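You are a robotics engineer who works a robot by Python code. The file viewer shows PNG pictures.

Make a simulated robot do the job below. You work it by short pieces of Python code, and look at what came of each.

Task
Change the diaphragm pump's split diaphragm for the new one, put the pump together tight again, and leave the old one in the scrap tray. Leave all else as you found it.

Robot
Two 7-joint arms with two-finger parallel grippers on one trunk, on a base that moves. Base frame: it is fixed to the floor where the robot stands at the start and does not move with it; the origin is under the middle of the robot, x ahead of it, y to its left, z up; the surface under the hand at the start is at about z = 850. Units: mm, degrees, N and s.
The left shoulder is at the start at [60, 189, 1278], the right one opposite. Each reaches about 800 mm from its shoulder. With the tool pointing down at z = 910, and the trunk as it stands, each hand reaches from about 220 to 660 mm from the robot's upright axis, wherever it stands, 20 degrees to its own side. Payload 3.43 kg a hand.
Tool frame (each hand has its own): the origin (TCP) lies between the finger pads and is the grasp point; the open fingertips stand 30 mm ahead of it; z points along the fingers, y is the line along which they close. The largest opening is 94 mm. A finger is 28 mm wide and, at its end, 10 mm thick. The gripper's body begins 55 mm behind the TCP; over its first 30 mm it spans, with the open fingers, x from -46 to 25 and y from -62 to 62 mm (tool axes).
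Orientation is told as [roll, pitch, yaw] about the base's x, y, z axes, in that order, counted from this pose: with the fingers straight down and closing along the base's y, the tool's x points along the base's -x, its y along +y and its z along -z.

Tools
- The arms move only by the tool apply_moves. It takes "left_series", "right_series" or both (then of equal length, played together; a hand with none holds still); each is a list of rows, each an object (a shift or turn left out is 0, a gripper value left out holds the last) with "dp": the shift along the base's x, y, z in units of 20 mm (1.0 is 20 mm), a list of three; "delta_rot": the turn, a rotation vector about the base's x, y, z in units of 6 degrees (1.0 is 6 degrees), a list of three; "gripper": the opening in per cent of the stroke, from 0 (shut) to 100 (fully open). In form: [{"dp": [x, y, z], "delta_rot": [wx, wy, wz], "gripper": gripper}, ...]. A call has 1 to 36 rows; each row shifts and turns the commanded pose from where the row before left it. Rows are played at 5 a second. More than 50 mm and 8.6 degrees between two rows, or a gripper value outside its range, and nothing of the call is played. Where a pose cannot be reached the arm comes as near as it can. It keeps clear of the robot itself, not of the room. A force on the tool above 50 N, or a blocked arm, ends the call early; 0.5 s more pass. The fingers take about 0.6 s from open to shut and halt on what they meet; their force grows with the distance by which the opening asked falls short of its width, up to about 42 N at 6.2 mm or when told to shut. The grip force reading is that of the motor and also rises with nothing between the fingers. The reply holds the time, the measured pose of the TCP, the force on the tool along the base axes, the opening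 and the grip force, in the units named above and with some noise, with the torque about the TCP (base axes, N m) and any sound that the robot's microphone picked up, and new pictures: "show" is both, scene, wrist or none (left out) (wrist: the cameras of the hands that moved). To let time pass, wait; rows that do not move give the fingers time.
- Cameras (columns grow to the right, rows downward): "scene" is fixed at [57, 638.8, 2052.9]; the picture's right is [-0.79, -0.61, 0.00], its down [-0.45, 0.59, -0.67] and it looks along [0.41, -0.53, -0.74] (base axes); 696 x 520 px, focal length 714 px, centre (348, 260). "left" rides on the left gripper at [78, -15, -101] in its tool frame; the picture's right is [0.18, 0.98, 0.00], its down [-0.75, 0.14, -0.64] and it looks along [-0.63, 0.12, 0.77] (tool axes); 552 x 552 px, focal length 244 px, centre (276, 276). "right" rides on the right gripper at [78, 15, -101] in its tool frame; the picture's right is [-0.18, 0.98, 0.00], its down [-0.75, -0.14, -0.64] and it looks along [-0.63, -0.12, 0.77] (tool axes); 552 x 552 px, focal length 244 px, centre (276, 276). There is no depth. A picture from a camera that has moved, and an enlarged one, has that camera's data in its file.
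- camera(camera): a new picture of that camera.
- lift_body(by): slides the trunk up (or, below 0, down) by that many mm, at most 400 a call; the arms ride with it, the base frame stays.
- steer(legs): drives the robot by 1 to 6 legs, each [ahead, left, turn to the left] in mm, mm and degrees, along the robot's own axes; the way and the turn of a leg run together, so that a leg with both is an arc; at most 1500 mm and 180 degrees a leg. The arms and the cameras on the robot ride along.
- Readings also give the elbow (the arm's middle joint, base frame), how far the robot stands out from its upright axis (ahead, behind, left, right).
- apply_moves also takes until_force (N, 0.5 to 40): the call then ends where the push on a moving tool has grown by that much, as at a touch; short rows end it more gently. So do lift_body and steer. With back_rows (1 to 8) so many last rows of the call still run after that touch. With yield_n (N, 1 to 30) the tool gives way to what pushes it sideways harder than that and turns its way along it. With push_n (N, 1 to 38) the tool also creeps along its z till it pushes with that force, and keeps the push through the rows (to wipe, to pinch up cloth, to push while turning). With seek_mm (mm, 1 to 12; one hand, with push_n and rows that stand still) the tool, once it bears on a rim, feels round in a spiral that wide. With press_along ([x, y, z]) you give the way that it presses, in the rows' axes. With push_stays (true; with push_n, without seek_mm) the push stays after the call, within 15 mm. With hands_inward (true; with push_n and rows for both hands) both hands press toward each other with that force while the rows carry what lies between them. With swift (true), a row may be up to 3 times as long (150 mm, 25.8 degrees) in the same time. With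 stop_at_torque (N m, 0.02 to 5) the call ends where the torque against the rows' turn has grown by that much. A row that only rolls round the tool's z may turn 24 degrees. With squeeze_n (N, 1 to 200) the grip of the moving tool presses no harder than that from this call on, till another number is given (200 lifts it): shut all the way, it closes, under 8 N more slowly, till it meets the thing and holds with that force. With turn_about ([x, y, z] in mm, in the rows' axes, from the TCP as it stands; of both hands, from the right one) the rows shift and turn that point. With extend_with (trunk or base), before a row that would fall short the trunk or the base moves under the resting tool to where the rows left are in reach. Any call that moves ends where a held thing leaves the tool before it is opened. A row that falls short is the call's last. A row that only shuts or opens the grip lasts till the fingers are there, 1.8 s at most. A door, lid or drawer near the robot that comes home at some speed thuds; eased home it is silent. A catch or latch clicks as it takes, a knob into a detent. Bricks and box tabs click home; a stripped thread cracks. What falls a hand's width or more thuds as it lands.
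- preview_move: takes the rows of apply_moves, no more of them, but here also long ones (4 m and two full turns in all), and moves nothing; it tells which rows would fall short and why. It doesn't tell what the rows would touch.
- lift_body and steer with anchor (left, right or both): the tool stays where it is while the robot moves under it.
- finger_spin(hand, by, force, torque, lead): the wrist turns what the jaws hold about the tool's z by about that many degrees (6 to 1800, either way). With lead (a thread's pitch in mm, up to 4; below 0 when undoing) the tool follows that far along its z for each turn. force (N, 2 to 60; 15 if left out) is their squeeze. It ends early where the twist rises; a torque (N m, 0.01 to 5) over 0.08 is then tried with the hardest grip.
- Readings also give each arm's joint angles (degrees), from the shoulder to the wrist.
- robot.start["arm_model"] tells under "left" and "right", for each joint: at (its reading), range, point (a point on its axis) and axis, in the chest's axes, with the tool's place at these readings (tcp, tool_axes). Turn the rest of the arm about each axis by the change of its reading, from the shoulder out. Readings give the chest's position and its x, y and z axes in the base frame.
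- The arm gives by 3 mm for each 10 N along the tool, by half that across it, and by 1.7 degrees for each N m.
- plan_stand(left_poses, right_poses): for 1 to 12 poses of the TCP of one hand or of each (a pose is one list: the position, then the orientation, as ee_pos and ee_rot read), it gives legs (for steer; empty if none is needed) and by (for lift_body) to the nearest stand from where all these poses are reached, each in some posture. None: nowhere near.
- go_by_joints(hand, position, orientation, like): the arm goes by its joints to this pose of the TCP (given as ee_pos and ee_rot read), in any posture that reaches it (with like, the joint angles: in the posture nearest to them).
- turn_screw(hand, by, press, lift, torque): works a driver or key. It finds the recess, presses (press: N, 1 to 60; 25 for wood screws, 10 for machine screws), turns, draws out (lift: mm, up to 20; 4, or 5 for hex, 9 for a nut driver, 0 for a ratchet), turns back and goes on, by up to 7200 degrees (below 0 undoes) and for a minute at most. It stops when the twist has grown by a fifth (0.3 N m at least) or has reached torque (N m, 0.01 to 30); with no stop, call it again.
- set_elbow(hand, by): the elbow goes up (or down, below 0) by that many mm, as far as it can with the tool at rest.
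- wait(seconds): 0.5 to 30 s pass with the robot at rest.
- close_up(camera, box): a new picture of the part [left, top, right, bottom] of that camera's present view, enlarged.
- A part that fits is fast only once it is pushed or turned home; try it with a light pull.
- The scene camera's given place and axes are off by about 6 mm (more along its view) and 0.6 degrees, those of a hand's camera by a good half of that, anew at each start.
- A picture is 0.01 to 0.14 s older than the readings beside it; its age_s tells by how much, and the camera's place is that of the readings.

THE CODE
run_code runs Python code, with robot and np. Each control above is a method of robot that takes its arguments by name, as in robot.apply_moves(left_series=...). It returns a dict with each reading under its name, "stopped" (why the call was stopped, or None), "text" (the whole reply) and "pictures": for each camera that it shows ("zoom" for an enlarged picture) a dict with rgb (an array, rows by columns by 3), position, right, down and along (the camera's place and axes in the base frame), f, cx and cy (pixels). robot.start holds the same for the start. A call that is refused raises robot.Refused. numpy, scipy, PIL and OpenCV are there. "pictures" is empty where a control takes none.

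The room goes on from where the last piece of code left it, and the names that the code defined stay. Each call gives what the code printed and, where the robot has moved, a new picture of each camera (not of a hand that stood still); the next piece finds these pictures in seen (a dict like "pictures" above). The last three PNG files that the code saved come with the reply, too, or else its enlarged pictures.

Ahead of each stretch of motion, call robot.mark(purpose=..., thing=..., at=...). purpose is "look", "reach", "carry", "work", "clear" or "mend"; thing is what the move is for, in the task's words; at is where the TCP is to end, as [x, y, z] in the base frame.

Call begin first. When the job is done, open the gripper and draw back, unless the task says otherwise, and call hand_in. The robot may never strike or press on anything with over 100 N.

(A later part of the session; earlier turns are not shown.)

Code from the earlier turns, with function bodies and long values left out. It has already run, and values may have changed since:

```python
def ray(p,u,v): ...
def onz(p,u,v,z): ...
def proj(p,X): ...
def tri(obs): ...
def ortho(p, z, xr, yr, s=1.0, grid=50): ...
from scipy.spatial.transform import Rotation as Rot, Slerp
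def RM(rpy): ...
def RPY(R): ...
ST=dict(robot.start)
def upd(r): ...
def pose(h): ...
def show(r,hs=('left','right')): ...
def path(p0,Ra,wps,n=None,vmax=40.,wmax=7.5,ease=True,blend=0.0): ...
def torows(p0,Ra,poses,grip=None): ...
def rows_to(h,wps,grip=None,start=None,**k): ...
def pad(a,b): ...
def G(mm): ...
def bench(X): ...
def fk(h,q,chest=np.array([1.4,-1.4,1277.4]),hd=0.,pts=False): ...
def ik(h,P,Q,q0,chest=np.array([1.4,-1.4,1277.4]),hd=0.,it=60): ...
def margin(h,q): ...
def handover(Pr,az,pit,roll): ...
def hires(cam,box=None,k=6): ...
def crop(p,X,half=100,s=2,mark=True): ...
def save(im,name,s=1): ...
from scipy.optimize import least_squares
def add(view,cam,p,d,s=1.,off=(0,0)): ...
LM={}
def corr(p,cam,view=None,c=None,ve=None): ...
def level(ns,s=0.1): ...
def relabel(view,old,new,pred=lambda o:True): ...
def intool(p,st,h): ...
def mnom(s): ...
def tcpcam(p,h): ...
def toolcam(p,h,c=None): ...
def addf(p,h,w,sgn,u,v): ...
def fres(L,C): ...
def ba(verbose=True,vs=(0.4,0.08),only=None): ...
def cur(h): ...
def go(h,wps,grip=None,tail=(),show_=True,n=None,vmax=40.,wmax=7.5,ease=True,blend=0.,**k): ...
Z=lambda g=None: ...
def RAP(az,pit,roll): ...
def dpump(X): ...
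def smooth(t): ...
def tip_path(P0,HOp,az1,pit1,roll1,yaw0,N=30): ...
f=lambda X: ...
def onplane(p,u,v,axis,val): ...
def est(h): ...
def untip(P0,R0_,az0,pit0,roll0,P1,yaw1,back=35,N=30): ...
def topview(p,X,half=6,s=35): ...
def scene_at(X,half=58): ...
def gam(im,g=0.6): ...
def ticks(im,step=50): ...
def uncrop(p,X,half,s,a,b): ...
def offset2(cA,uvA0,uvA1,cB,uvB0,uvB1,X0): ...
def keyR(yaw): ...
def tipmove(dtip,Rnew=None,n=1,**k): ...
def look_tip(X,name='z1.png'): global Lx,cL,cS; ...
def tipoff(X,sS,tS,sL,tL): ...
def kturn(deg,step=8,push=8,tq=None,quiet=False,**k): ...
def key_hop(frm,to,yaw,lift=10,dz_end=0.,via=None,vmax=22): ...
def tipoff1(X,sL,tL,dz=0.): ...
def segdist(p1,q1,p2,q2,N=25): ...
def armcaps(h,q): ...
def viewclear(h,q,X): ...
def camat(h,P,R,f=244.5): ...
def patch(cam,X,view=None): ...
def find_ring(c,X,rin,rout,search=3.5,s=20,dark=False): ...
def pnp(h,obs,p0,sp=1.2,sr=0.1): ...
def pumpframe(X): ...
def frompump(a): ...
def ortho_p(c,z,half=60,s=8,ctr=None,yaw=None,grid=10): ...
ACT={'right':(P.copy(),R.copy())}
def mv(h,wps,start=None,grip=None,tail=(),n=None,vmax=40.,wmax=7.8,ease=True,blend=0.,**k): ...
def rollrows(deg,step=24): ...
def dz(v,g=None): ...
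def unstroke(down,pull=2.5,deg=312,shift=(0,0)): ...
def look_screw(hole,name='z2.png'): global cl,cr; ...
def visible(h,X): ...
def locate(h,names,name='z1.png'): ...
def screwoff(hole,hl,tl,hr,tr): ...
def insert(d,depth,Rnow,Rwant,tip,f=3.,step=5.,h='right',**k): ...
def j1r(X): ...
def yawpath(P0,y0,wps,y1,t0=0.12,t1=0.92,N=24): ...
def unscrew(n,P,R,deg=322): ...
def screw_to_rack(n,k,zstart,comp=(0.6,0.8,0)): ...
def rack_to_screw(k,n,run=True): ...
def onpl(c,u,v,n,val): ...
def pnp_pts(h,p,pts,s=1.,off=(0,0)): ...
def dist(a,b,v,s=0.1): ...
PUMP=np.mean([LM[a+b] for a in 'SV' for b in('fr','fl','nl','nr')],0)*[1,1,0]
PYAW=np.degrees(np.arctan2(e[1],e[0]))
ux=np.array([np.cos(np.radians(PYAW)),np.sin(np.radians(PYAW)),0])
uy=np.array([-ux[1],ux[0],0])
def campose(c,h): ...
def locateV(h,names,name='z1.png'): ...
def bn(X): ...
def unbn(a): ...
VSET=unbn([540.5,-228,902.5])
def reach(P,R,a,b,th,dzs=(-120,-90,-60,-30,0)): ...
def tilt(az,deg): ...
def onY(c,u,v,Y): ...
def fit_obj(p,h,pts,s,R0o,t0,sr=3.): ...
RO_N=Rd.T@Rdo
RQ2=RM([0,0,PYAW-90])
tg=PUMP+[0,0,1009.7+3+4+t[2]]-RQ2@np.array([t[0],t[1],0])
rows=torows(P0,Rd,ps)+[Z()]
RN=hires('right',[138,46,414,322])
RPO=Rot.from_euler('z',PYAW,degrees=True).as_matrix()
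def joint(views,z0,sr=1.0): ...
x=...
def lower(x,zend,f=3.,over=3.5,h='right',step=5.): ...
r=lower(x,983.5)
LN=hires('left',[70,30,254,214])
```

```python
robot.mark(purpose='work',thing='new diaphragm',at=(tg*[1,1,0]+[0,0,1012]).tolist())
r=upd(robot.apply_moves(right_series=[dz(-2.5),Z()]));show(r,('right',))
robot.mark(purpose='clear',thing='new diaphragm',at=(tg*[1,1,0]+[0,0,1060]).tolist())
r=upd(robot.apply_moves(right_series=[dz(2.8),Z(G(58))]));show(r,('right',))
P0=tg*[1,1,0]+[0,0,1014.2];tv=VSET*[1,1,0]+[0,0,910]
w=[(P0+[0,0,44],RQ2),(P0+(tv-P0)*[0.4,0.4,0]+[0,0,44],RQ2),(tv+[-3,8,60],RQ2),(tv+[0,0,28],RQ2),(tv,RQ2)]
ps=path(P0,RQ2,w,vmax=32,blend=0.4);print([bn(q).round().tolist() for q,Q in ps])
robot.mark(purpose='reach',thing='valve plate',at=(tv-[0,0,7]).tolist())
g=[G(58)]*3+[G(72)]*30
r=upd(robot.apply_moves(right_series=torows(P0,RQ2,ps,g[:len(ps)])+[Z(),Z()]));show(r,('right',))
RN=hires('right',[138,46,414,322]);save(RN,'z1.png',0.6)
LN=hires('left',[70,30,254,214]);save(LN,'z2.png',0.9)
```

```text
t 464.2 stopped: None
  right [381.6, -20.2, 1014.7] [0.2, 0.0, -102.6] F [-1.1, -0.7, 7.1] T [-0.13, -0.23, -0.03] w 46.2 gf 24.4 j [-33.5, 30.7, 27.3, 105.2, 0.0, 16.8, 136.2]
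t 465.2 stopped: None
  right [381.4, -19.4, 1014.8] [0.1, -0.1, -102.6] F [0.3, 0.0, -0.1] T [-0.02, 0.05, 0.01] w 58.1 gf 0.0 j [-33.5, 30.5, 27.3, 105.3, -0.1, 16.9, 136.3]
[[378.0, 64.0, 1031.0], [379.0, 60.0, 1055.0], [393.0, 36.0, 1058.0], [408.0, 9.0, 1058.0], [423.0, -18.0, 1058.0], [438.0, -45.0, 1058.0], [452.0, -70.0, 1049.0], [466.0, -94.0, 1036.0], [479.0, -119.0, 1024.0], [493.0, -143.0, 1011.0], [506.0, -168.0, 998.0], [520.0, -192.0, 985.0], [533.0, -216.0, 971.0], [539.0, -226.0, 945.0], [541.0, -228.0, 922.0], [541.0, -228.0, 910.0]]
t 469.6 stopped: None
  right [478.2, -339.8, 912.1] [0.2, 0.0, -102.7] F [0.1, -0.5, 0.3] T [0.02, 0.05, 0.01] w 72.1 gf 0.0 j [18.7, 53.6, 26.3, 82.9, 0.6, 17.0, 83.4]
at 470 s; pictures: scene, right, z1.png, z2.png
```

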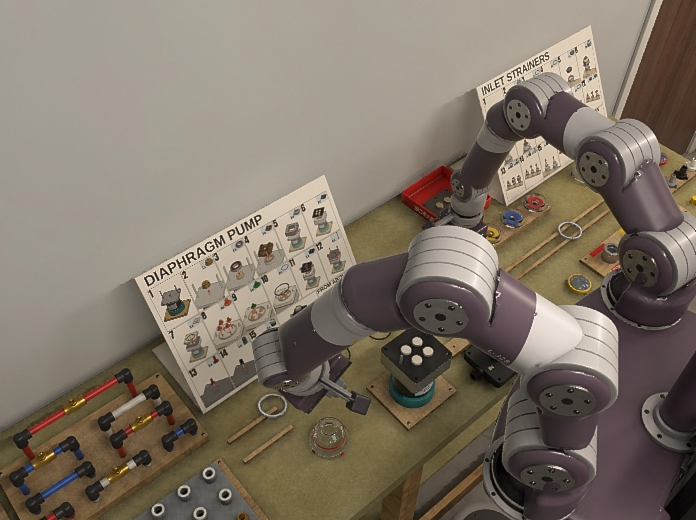

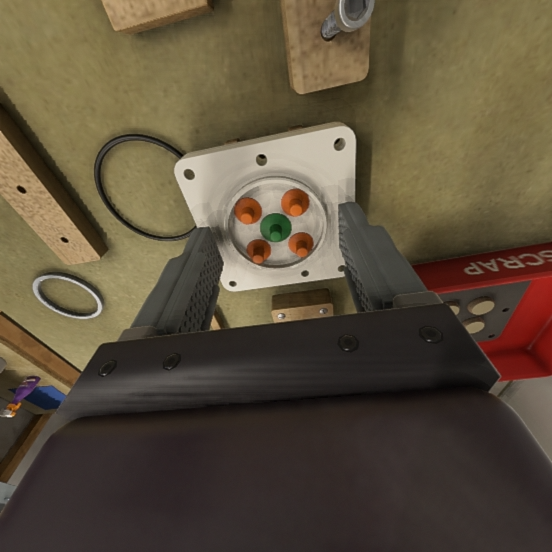

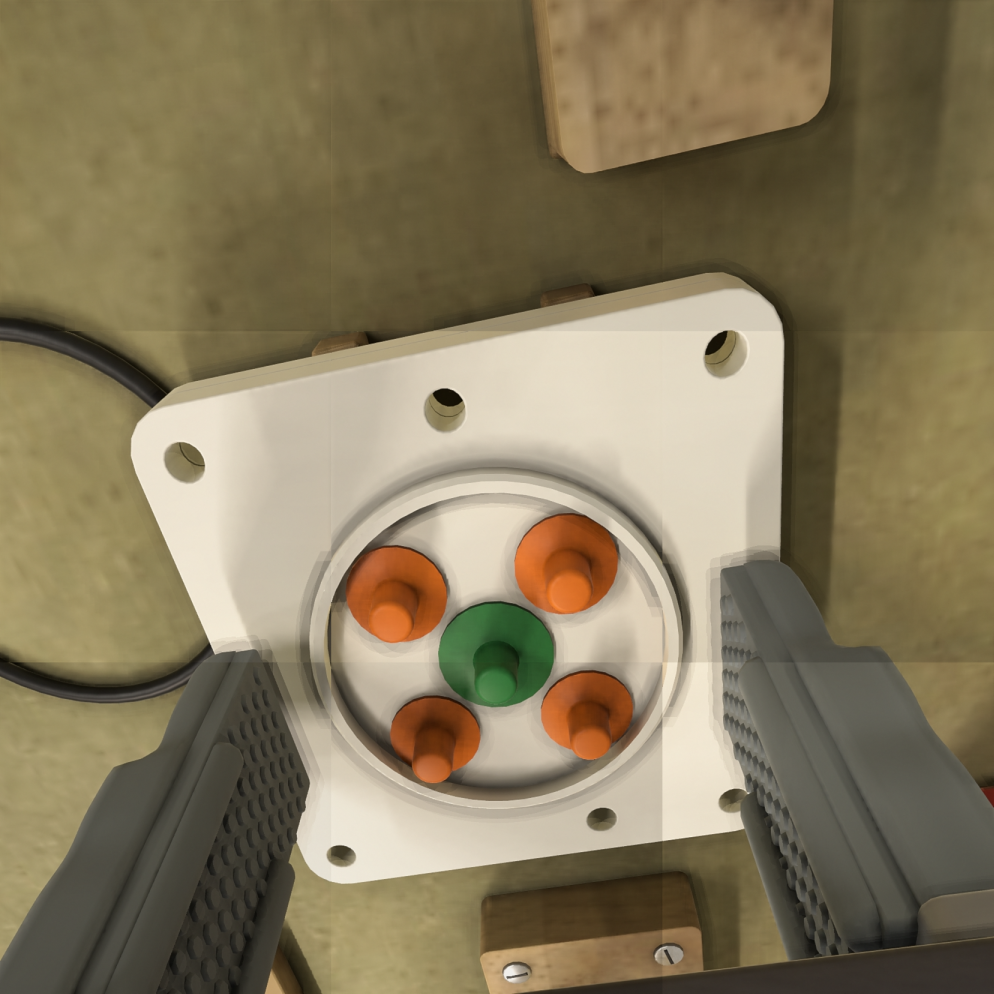

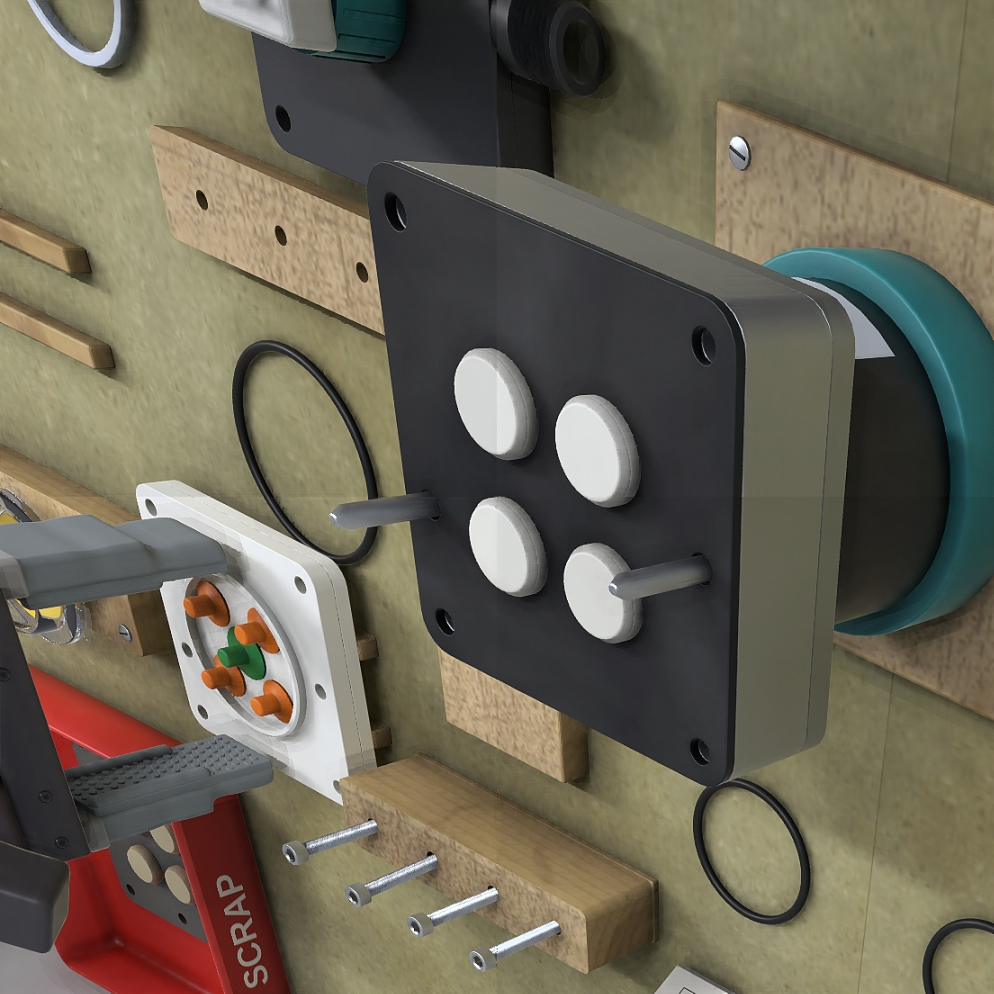

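```python
import inspect
np.set_printoptions(precision=2,suppress=True,linewidth=160)
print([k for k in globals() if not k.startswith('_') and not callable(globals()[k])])
for k in ['PUMP','PYAW','VSET','ORSET','HEADDOWN','RO_N','RPO','SCT','KT','LPARK','ACT','CAL']:
    print(k,globals().get(k))
for k,v in LM.items(): print(k,v,end='; ')
print(ST['text'])
```

```text
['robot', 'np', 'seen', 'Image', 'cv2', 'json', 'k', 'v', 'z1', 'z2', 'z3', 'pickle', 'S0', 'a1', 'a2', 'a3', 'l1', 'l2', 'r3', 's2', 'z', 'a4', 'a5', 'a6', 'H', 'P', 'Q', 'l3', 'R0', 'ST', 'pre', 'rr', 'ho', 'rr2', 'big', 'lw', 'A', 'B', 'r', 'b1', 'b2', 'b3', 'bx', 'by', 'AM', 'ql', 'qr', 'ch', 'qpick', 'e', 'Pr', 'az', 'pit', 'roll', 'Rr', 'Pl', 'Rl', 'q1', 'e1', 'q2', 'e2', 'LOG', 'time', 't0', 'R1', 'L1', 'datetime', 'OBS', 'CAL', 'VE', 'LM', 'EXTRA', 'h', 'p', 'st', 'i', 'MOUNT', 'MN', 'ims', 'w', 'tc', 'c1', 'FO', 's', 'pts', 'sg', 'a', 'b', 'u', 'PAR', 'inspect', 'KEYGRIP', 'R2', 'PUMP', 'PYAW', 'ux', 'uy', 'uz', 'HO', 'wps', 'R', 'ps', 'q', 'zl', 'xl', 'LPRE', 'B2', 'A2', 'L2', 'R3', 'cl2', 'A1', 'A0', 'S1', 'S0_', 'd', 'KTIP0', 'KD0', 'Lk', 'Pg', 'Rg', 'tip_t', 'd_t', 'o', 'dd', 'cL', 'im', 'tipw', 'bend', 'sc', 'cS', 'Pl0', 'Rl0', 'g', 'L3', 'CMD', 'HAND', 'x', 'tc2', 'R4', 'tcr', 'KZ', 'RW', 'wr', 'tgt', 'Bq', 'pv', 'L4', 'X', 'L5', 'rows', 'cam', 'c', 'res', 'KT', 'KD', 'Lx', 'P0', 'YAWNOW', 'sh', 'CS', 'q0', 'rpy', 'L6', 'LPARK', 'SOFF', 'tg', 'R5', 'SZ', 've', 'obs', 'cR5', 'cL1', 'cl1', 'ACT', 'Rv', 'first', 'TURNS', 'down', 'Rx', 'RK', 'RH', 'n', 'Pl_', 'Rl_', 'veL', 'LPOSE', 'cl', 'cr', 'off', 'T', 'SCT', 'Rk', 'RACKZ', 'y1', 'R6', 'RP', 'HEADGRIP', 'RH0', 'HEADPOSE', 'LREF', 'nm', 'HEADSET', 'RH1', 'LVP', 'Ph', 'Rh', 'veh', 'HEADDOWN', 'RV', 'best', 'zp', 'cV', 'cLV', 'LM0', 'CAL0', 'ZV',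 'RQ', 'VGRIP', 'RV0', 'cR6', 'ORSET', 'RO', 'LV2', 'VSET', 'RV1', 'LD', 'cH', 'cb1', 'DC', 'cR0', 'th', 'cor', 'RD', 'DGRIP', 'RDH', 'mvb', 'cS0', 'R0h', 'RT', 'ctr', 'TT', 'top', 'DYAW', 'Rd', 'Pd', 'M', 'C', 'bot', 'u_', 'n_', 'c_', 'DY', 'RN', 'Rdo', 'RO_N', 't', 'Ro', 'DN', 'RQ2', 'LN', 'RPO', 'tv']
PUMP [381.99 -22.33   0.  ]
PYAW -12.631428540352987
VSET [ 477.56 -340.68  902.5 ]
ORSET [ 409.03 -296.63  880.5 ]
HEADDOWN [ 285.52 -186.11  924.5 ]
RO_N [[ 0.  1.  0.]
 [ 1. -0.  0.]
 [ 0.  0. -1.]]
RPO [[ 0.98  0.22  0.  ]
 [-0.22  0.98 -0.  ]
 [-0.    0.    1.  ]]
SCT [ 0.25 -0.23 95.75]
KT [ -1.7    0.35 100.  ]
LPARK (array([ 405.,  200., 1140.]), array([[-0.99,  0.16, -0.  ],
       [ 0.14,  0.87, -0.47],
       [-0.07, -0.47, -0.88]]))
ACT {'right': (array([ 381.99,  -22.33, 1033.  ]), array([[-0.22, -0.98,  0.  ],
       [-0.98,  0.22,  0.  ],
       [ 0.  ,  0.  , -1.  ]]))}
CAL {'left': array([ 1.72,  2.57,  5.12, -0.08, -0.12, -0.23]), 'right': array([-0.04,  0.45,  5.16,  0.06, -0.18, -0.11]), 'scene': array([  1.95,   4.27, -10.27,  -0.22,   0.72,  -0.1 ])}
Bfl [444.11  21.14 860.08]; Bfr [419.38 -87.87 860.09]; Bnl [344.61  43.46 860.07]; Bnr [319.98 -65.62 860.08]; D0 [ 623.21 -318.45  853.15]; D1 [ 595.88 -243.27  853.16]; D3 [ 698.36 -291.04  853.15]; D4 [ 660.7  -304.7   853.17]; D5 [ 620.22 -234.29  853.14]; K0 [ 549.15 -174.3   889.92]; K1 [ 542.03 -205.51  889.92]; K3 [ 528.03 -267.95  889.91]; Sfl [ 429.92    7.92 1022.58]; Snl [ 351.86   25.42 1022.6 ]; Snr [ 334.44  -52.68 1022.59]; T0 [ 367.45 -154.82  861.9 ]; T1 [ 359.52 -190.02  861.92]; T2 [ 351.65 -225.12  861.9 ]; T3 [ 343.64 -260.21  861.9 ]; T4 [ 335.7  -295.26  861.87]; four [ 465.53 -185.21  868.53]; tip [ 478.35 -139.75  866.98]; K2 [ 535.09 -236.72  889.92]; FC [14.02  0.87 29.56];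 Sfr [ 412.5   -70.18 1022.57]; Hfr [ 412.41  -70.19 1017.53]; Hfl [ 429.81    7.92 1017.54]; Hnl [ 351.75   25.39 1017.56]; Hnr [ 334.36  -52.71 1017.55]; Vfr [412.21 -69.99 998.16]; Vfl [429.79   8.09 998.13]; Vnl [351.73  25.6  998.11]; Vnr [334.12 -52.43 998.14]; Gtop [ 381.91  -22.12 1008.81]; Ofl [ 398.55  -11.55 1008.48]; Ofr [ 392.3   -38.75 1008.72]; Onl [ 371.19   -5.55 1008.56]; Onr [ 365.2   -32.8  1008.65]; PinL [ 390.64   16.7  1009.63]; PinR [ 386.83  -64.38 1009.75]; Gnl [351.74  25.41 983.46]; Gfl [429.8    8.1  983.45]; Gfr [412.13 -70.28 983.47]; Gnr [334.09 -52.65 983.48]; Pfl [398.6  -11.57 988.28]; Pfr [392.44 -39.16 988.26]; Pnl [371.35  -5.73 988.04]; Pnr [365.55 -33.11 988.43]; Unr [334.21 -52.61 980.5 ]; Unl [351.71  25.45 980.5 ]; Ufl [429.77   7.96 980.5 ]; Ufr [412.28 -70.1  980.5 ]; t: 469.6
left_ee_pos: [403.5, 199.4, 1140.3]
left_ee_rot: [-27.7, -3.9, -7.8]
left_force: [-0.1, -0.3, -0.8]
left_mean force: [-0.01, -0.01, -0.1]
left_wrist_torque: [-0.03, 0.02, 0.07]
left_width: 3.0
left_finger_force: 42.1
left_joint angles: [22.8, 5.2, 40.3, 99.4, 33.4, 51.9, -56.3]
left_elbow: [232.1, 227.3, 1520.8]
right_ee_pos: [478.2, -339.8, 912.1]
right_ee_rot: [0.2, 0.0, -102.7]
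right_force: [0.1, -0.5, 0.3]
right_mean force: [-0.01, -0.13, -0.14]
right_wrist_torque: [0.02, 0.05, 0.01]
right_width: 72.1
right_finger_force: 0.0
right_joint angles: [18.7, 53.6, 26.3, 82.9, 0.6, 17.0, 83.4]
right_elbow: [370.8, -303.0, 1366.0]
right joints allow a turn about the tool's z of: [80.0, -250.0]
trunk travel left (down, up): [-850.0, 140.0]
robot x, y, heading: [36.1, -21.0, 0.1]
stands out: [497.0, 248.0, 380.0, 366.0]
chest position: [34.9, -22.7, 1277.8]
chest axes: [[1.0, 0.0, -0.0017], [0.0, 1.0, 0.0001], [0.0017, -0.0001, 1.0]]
at 470 s; pictures: none, as the robot has not moved
```

```python
pts=[((-40,40,0),(184,462)),((0,40,0),(445,410)),((40,40,0),(725,354)),((13.8,-40,0),(601,818)),((-40,-40,0),(342,855))]
t,Ro=fit_obj(RN,'right',pts,0.6,RO_N,[0,0,38])
save(RN,'z1.png',0.6)
print(RN['rgb'].shape)
p=robot.camera(camera='scene')['pictures']['scene'];save(p,'z2.png',1.5)
p=robot.camera(camera='left')['pictures']['left'];save(p,'z3.png',1.5)
```

```text
in tool: at [ 1.14 -0.03 38.93] turned [ 0.07 -0.06  0.  ] res [ 0.8  0.8 -0.5  0.1  0.6 -0.8 -0.7  0.3 -0.6 -0.3]
(1656, 1656, 3)
at 470 s; pictures: z1.png, z2.png, z3.png
```

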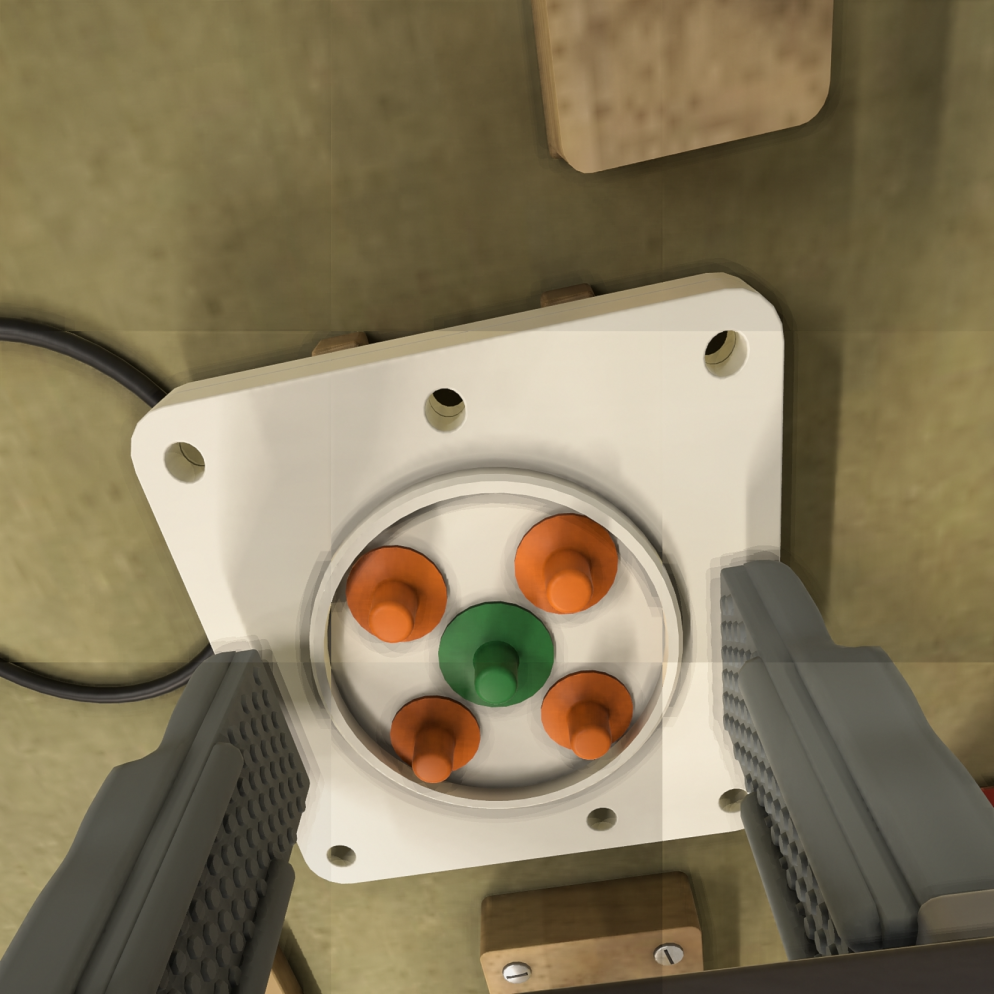

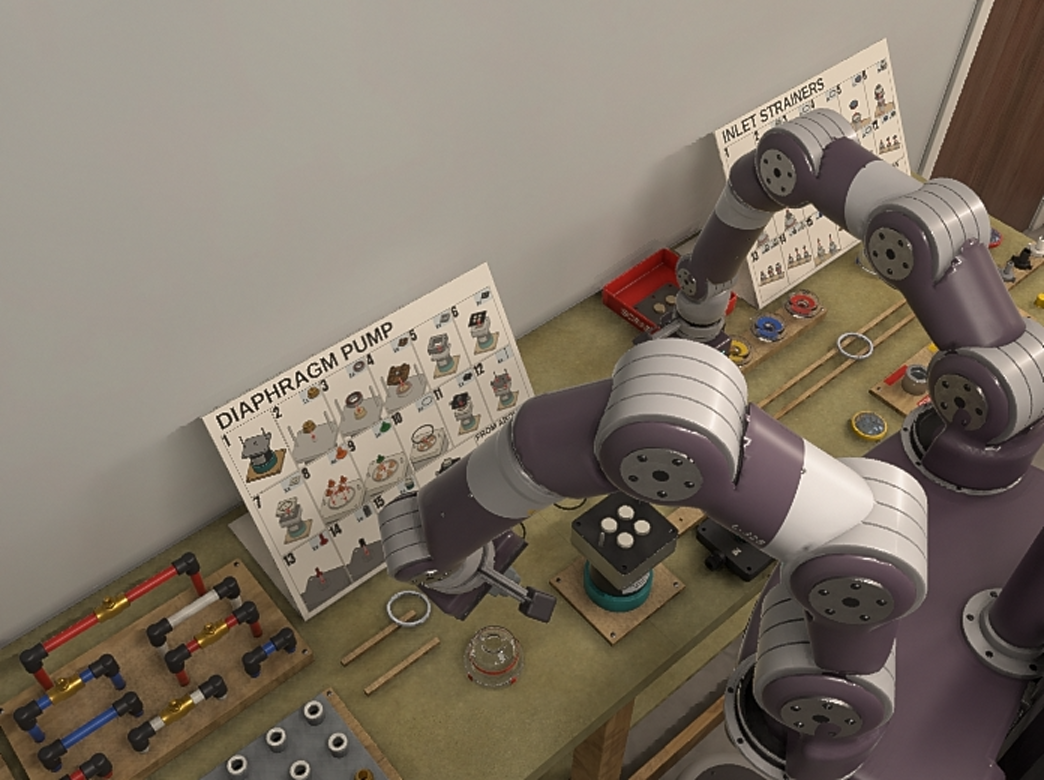

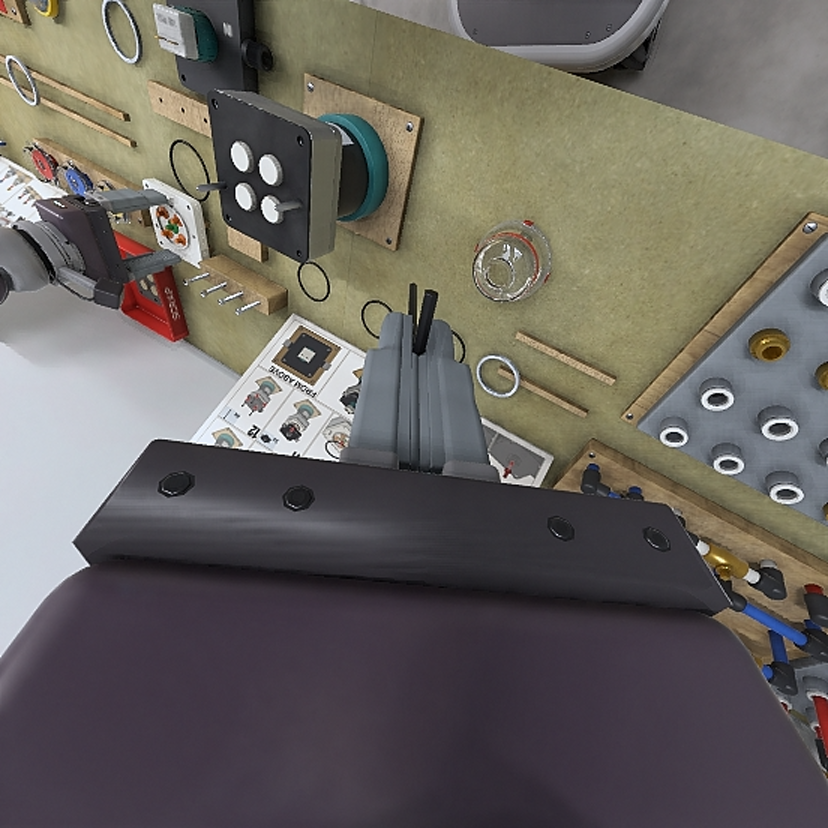

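```python
z=robot.close_up(camera='scene',box=[130,170,370,420])['pictures']['zoom'];save(z,'z1.png',2)
print(RN['rgb'].shape, [ (k,globals()[k]['rgb'].shape) for k in ['z1','z2','z3','a1','a2','a3','a4','a5','a6','b1','b2','b3'] if isinstance(globals()[k],dict) and 'rgb' in globals()[k]])
```

```text
(1656, 1656, 3) [('z1', (520, 696, 3)), ('z2', (552, 552, 3)), ('z3', (552, 552, 3)), ('a1', (520, 696, 3)), ('a2', (552, 552, 3)), ('a3', (552, 552, 3)), ('a4', (520, 696, 3)), ('a5', (552, 552, 3)), ('a6', (552, 552, 3)), ('b1', (520, 696, 3)), ('b2', (552, 552, 3)), ('b3', (552, 552, 3))]
at 470 s; pictures: z1.png
```

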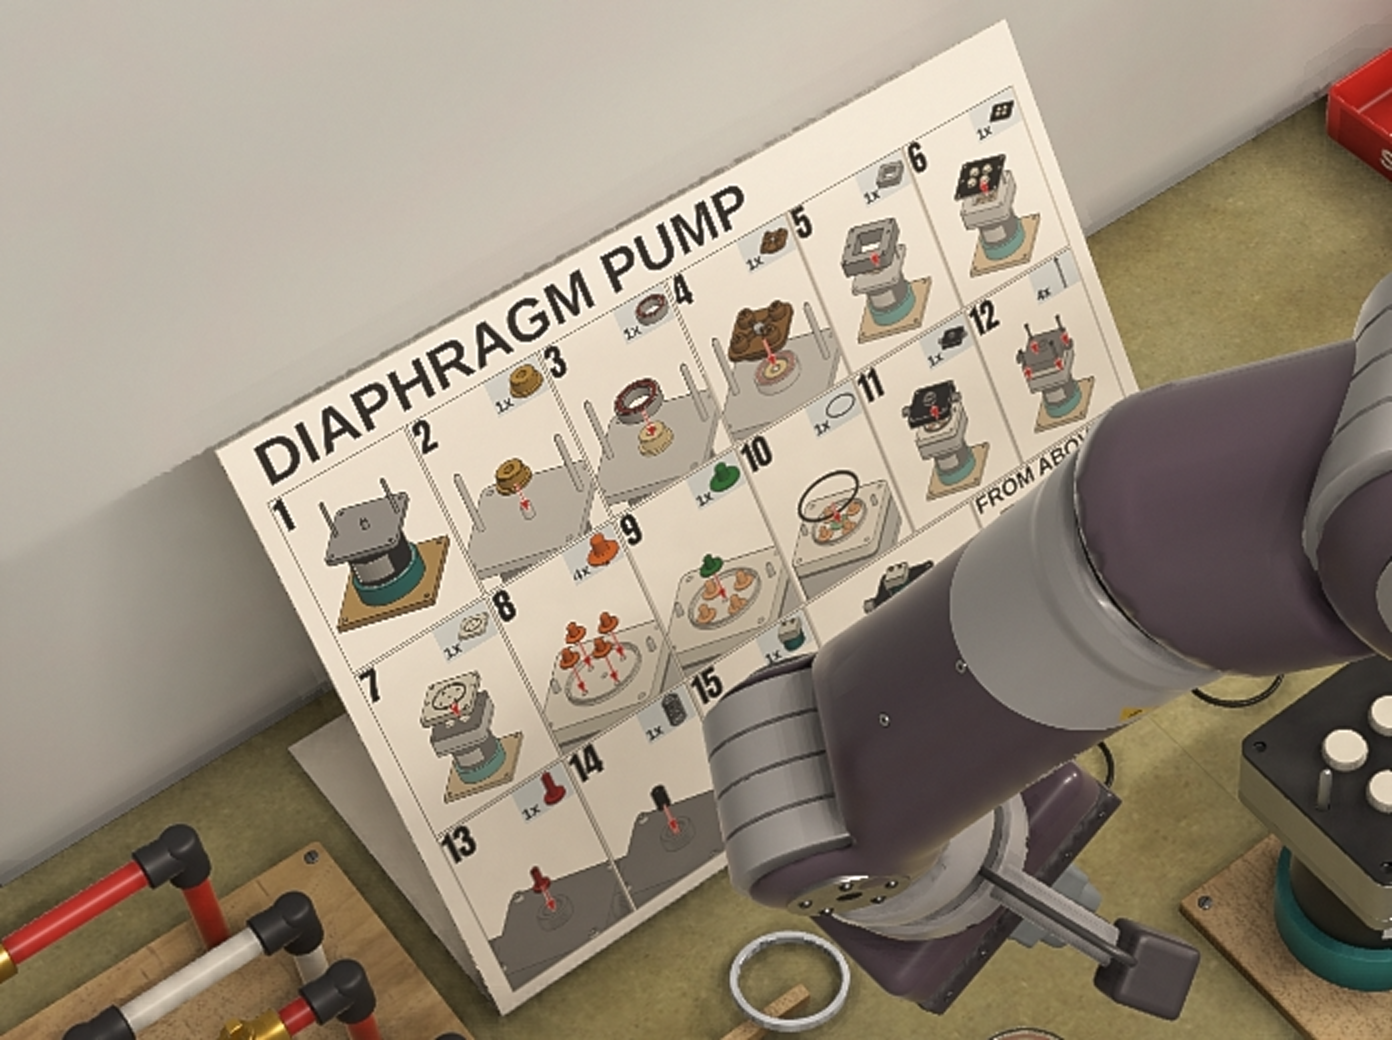

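```python
P,R=est('right');d=R@np.array([t[0],t[1],0])
robot.mark(purpose='reach',thing='valve plate',at=[float(P[0]+d[0]),float(P[1]+d[1]),903.])
rows=[{'dp':[d[0]/20,d[1]/20,-3/20]},dz(-3),dz(-1.5),dz(-1),dz(-0.8),dz(-0.8),dz(-0.8)]
r=upd(robot.apply_moves(right_series=rows,until_force=2.5));show(r,('right',))
if r['stopped']:
    r=upd(robot.apply_moves(right_series=[dz(0.2),Z(0),Z()],squeeze_n=200));show(r,('right',))
RV2=hires('right',[138,138,414,414]);save(RV2,'z1.png',0.6)
```

```text
t 471.4 stopped: stopped in row 7 (right hand): the force on the tool changed by as much as was asked; the commanded pose now lies on the row's line, as far along as the tool got
  right [477.0, -339.5, 902.1] [0.2, 0.0, -102.7] F [0.4, 0.0, 0.5] T [-0.03, -0.02, 0.02] w 72.1 gf 0.1 j [18.5, 54.9, 26.5, 82.0, 0.6, 16.4, 83.6]
t 472.8 stopped: None
  right [477.5, -339.4, 902.4] [0.1, 0.0, -102.7] F [-1.0, -0.5, 1.1] T [-0.08, 0.0, 0.0] w 62.2 gf 42.4 j [18.4, 55.0, 26.4, 81.9, 0.5, 16.6, 83.8]
at 473 s; pictures: scene, right, z1.png
```

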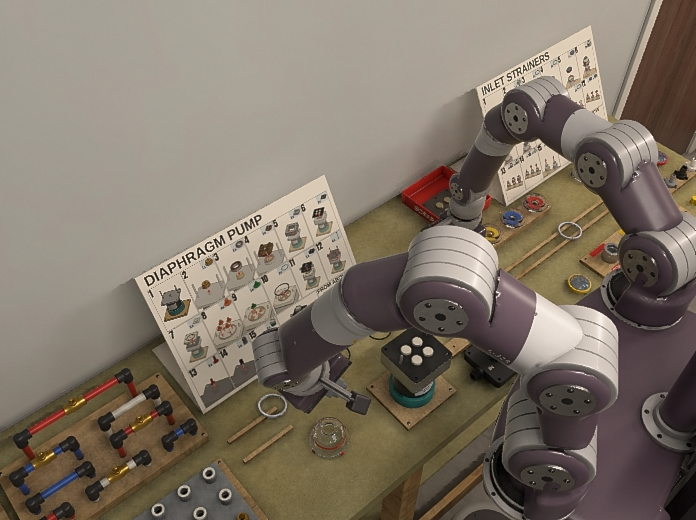

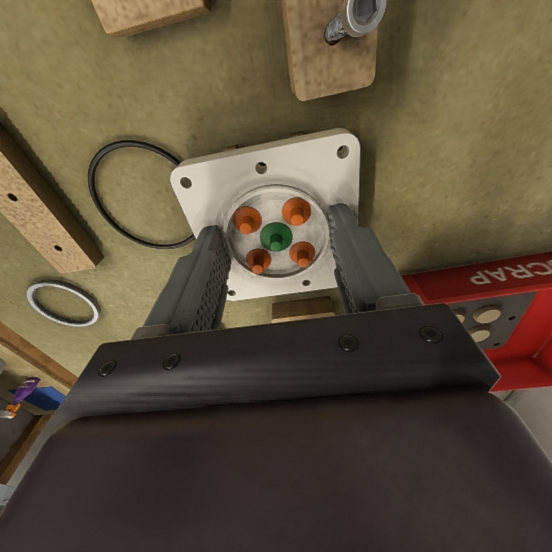

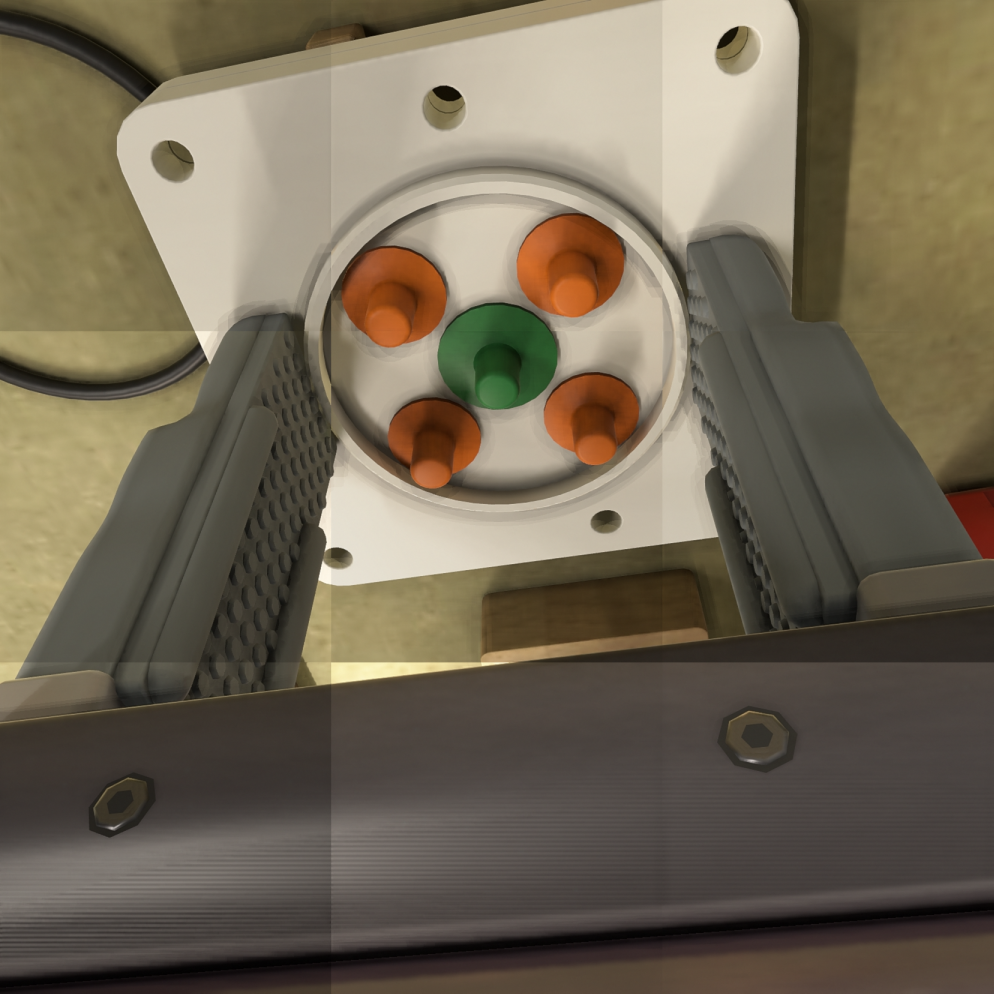

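```python
pts=[((-40,40,0),(173,161)),((0,40,0),(444,107)),((40,40,0),(737,49)),((13.8,-40,0),(606,521)),((-40,-40,0),(338,558))]
t,Ro=fit_obj(RV2,'right',pts,0.6,RO_N,[0,0,30])
P0=np.array([477.2,-339.8,902.5]);ACT['right']=(P0,RQ2)
tg=PUMP+[0,0,1059.]-RQ2@np.array([t[0],t[1],0])
D=(tg-P0)*[1,1,0];B=P0*[1,1,0]
wps=[(P0+[0,0,25],RQ2),(B+D*0.03+[0,0,975],RQ2),(B+D*0.25+[0,0,1035],RQ2),(B+D*0.55+[0,0,1072],RQ2),(B+D*0.93+[0,0,1072],RQ2),(tg,RQ2)]
rows=[dz(1.5),dz(4)]+rows_to('right',wps,start=(P0+[0,0,5.5],RQ2),vmax=28,blend=0.6)+[Z(),Z()]
print(len(rows),robot.preview_move(right_series=rows)['text'])
robot.mark(purpose='carry',thing='valve plate onto the pump',at=(PUMP+[0,0,1028.7]).tolist())
r=upd(robot.apply_moves(right_series=rows));show(r,('right',))
RV3=hires('right',[138,92,414,368]);save(RV3,'z1.png',0.6)
LV3=hires('left',[70,30,254,214]);save(LV3,'z2.png',0.9)
```

```text
in tool: at [-0.42 -0.04 30.56] turned [ 0.11 -0.38 -0.06] res [ 0.1  0.1 -0.   0.2  0.2 -0.4 -0.8  0.2  0.4  0. ]
21 every row is in reach
t 477.8 stopped: None
  right [383.7, -21.6, 1060.3] [0.1, 0.0, -102.7] F [-0.4, -1.1, -0.6] T [-0.01, 0.01, -0.01] w 62.2 gf 42.2 j [-33.1, 22.8, 27.1, 106.8, 0.2, 23.1, 135.6]
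at 478 s; pictures: scene, right, z1.png, z2.png
```

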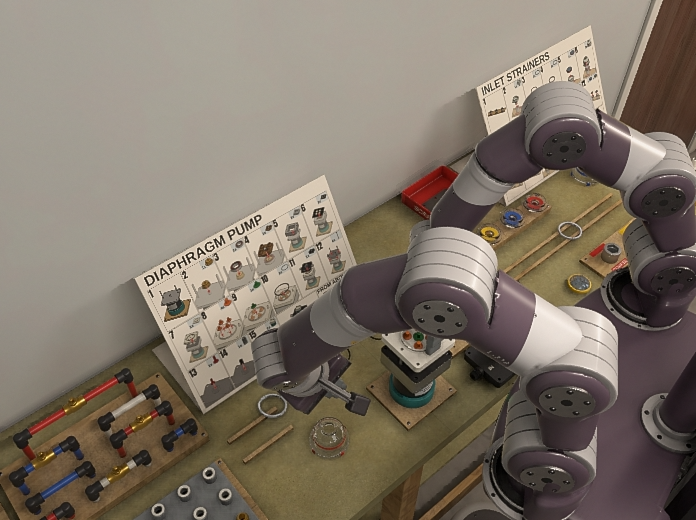

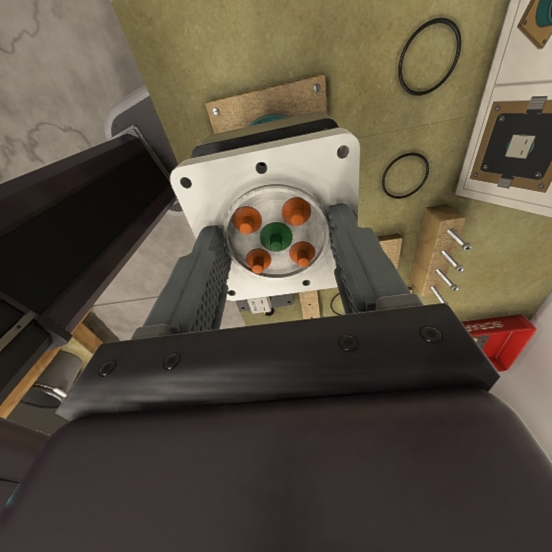

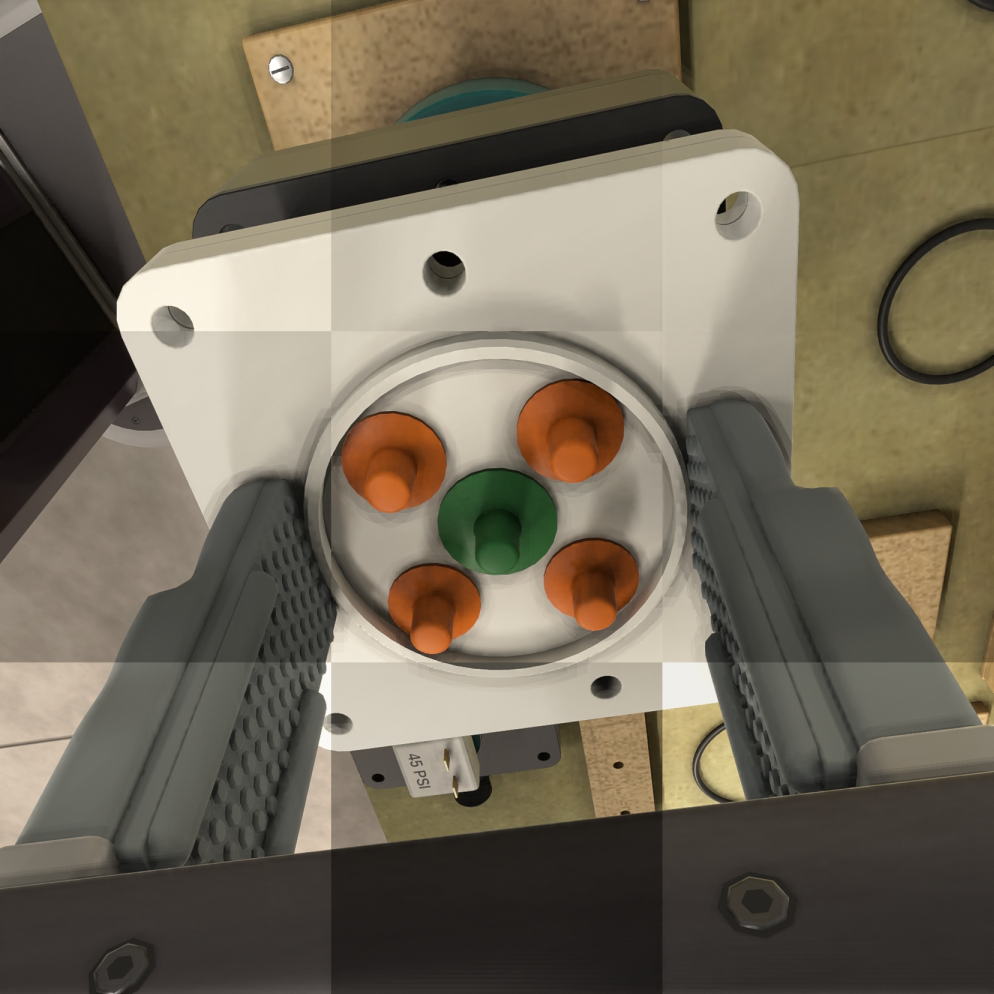

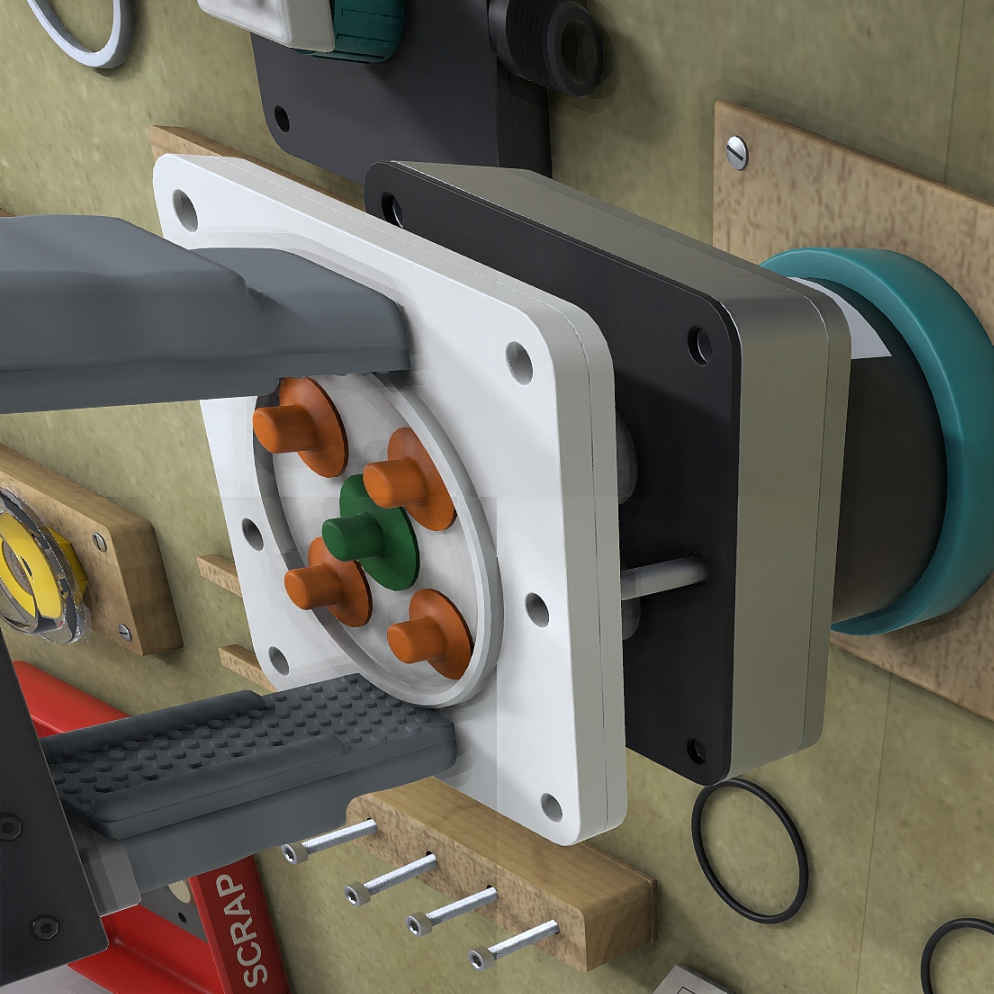

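```python
views=[(LV3,'left',0.9,[('Bnr',(738,153)),('Gnr',(391,208)),('Gnl',(700,345)),('Gfl',(697,751))],
  [((-40,-40,0),(185,210)),((-40,40,0),(519,363)),((0,40,0),(537,610)),((40,40,0),(551,807)),((40,-40,0),(278,660)),((13.8,-40,0),(252,535))]),
 (RV3,'right',0.6,[('Bnl',(281,69)),('T0',(618,765))],
  [((-40,40,0),(173,326)),((0,40,0),(444,273)),((40,40,0),(737,215)),((13.8,-40,0),(606,687)),((-40,-40,0),(338,723))])]
x=joint(views,1029)
```

```text
object in pump frame [   1.23   -0.69 1027.38] turned [-0.13  0.01 -0.09] +- [0.19 0.32 0.36 0.14 0.18 0.11] 
 res [  -1.    -0.6    0.4    1.2   -0.6   -0.    -0.3    0.8    0.3   -0.1    0.2   -0.3   -0.1   -0.2    0.     0.5    0.4    0.4    0.1   -1.8   -0.6   -0.3
    1.1    0.    -0.2   -0.4    0.3    0.7  -30.5 -231.5    0.2    0.4   -0.2   -0.3    0.7   -0.4   -0.4    0.5    0.4    0.5    0.7   -0.3   -0.5    1.2
   -2.7   -0.6   -0.1    0.    -0.1]
at 478 s; pictures: none, as the robot has not moved
```

```python
c=corr(RV3,'right')
for n in ['T0','T1','T2','T3','T4','Bfl','Bnl','Gnl','Gfl']: print(n,proj(c,LM[n])*0.6)
views[1]=(RV3,'right',0.6,[('Bnl',(281,69)),('T3',(618,765))],views[1][4])
x=joint(views,1029)
x2=joint(views[:1],1029)
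```

```text
T0 [592.49 581.9 ]
T1 [602.22 650.43]
T2 [610.89 710.94]
T3 [618.37 765.06]
T4 [625.18 813.55]
Bfl [645.58 -21.39]
Bnl [278.63  64.03]
Gnl [233.82 235.58]
Gfl [678.83 141.06]
object in pump frame [   1.16   -0.25 1028.03] turned [-0.22 -0.02 -0.01] +- [0.17 0.25 0.29 0.13 0.18 0.08] 
 res [-0.8 -0.6  1.3  1.2 -0.3 -0.1 -0.2 -0.  -0.1  0.2  0.1 -0.4 -0.1 -0.3  0.1  0.6  0.1  0.8 -0.2 -1.4 -0.5  0.   0.5 -0.1 -0.1 -0.7 -0.6  0.   0.1  0.4  0.3
  0.4 -0.1 -0.2  0.5 -0.2 -0.8 -0.2  0.2  0.1  0.1 -0.5 -1.3 -0.1 -0.6 -0.5 -0.2 -0.  -0. ]
object in pump frame [   1.42   -0.75 1027.54] turned [-0.24  0.05 -0.05] +- [0.35 0.8  0.73 0.2  0.22 0.14] 
 res [-0.8 -0.7  1.   0.8 -0.3 -0.4 -0.2  0.2 -0.1  0.5  0.1 -0.  -0.1 -0.2  0.1  0.4  0.2  0.6 -0.2 -1.5 -0.6 -0.   0.8  0.2  0.  -0.7 -0.2  0.1 -0. ]
at 478 s; pictures: none, as the robot has not moved
```

```python
x[1]=-0.35
r=lower(x,998.15)
LV4=hires('left',[70,30,254,214]);save(LV4,'z2.png',0.9)
```

```text
t 480.3 stopped: stopped in row 10 (right hand): the force on the tool changed by as much as was asked; the commanded pose now lies on the row's line, as far along as the tool got
  right [382.2, -20.5, 1031.0] [0.1, -0.1, -102.7] F [-1.5, -1.5, -1.4] T [-0.02, 0.0, 0.0] w 62.2 gf 41.5 j [-33.4, 26.7, 29.1, 105.0, 0.0, 19.1, 136.1]
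stopped in row 10 (right hand): the force on the tool changed by as much as was asked; the commanded pose now lies on the row's line, as far along as the tool got
at 480 s; pictures: scene, right, z2.png
```

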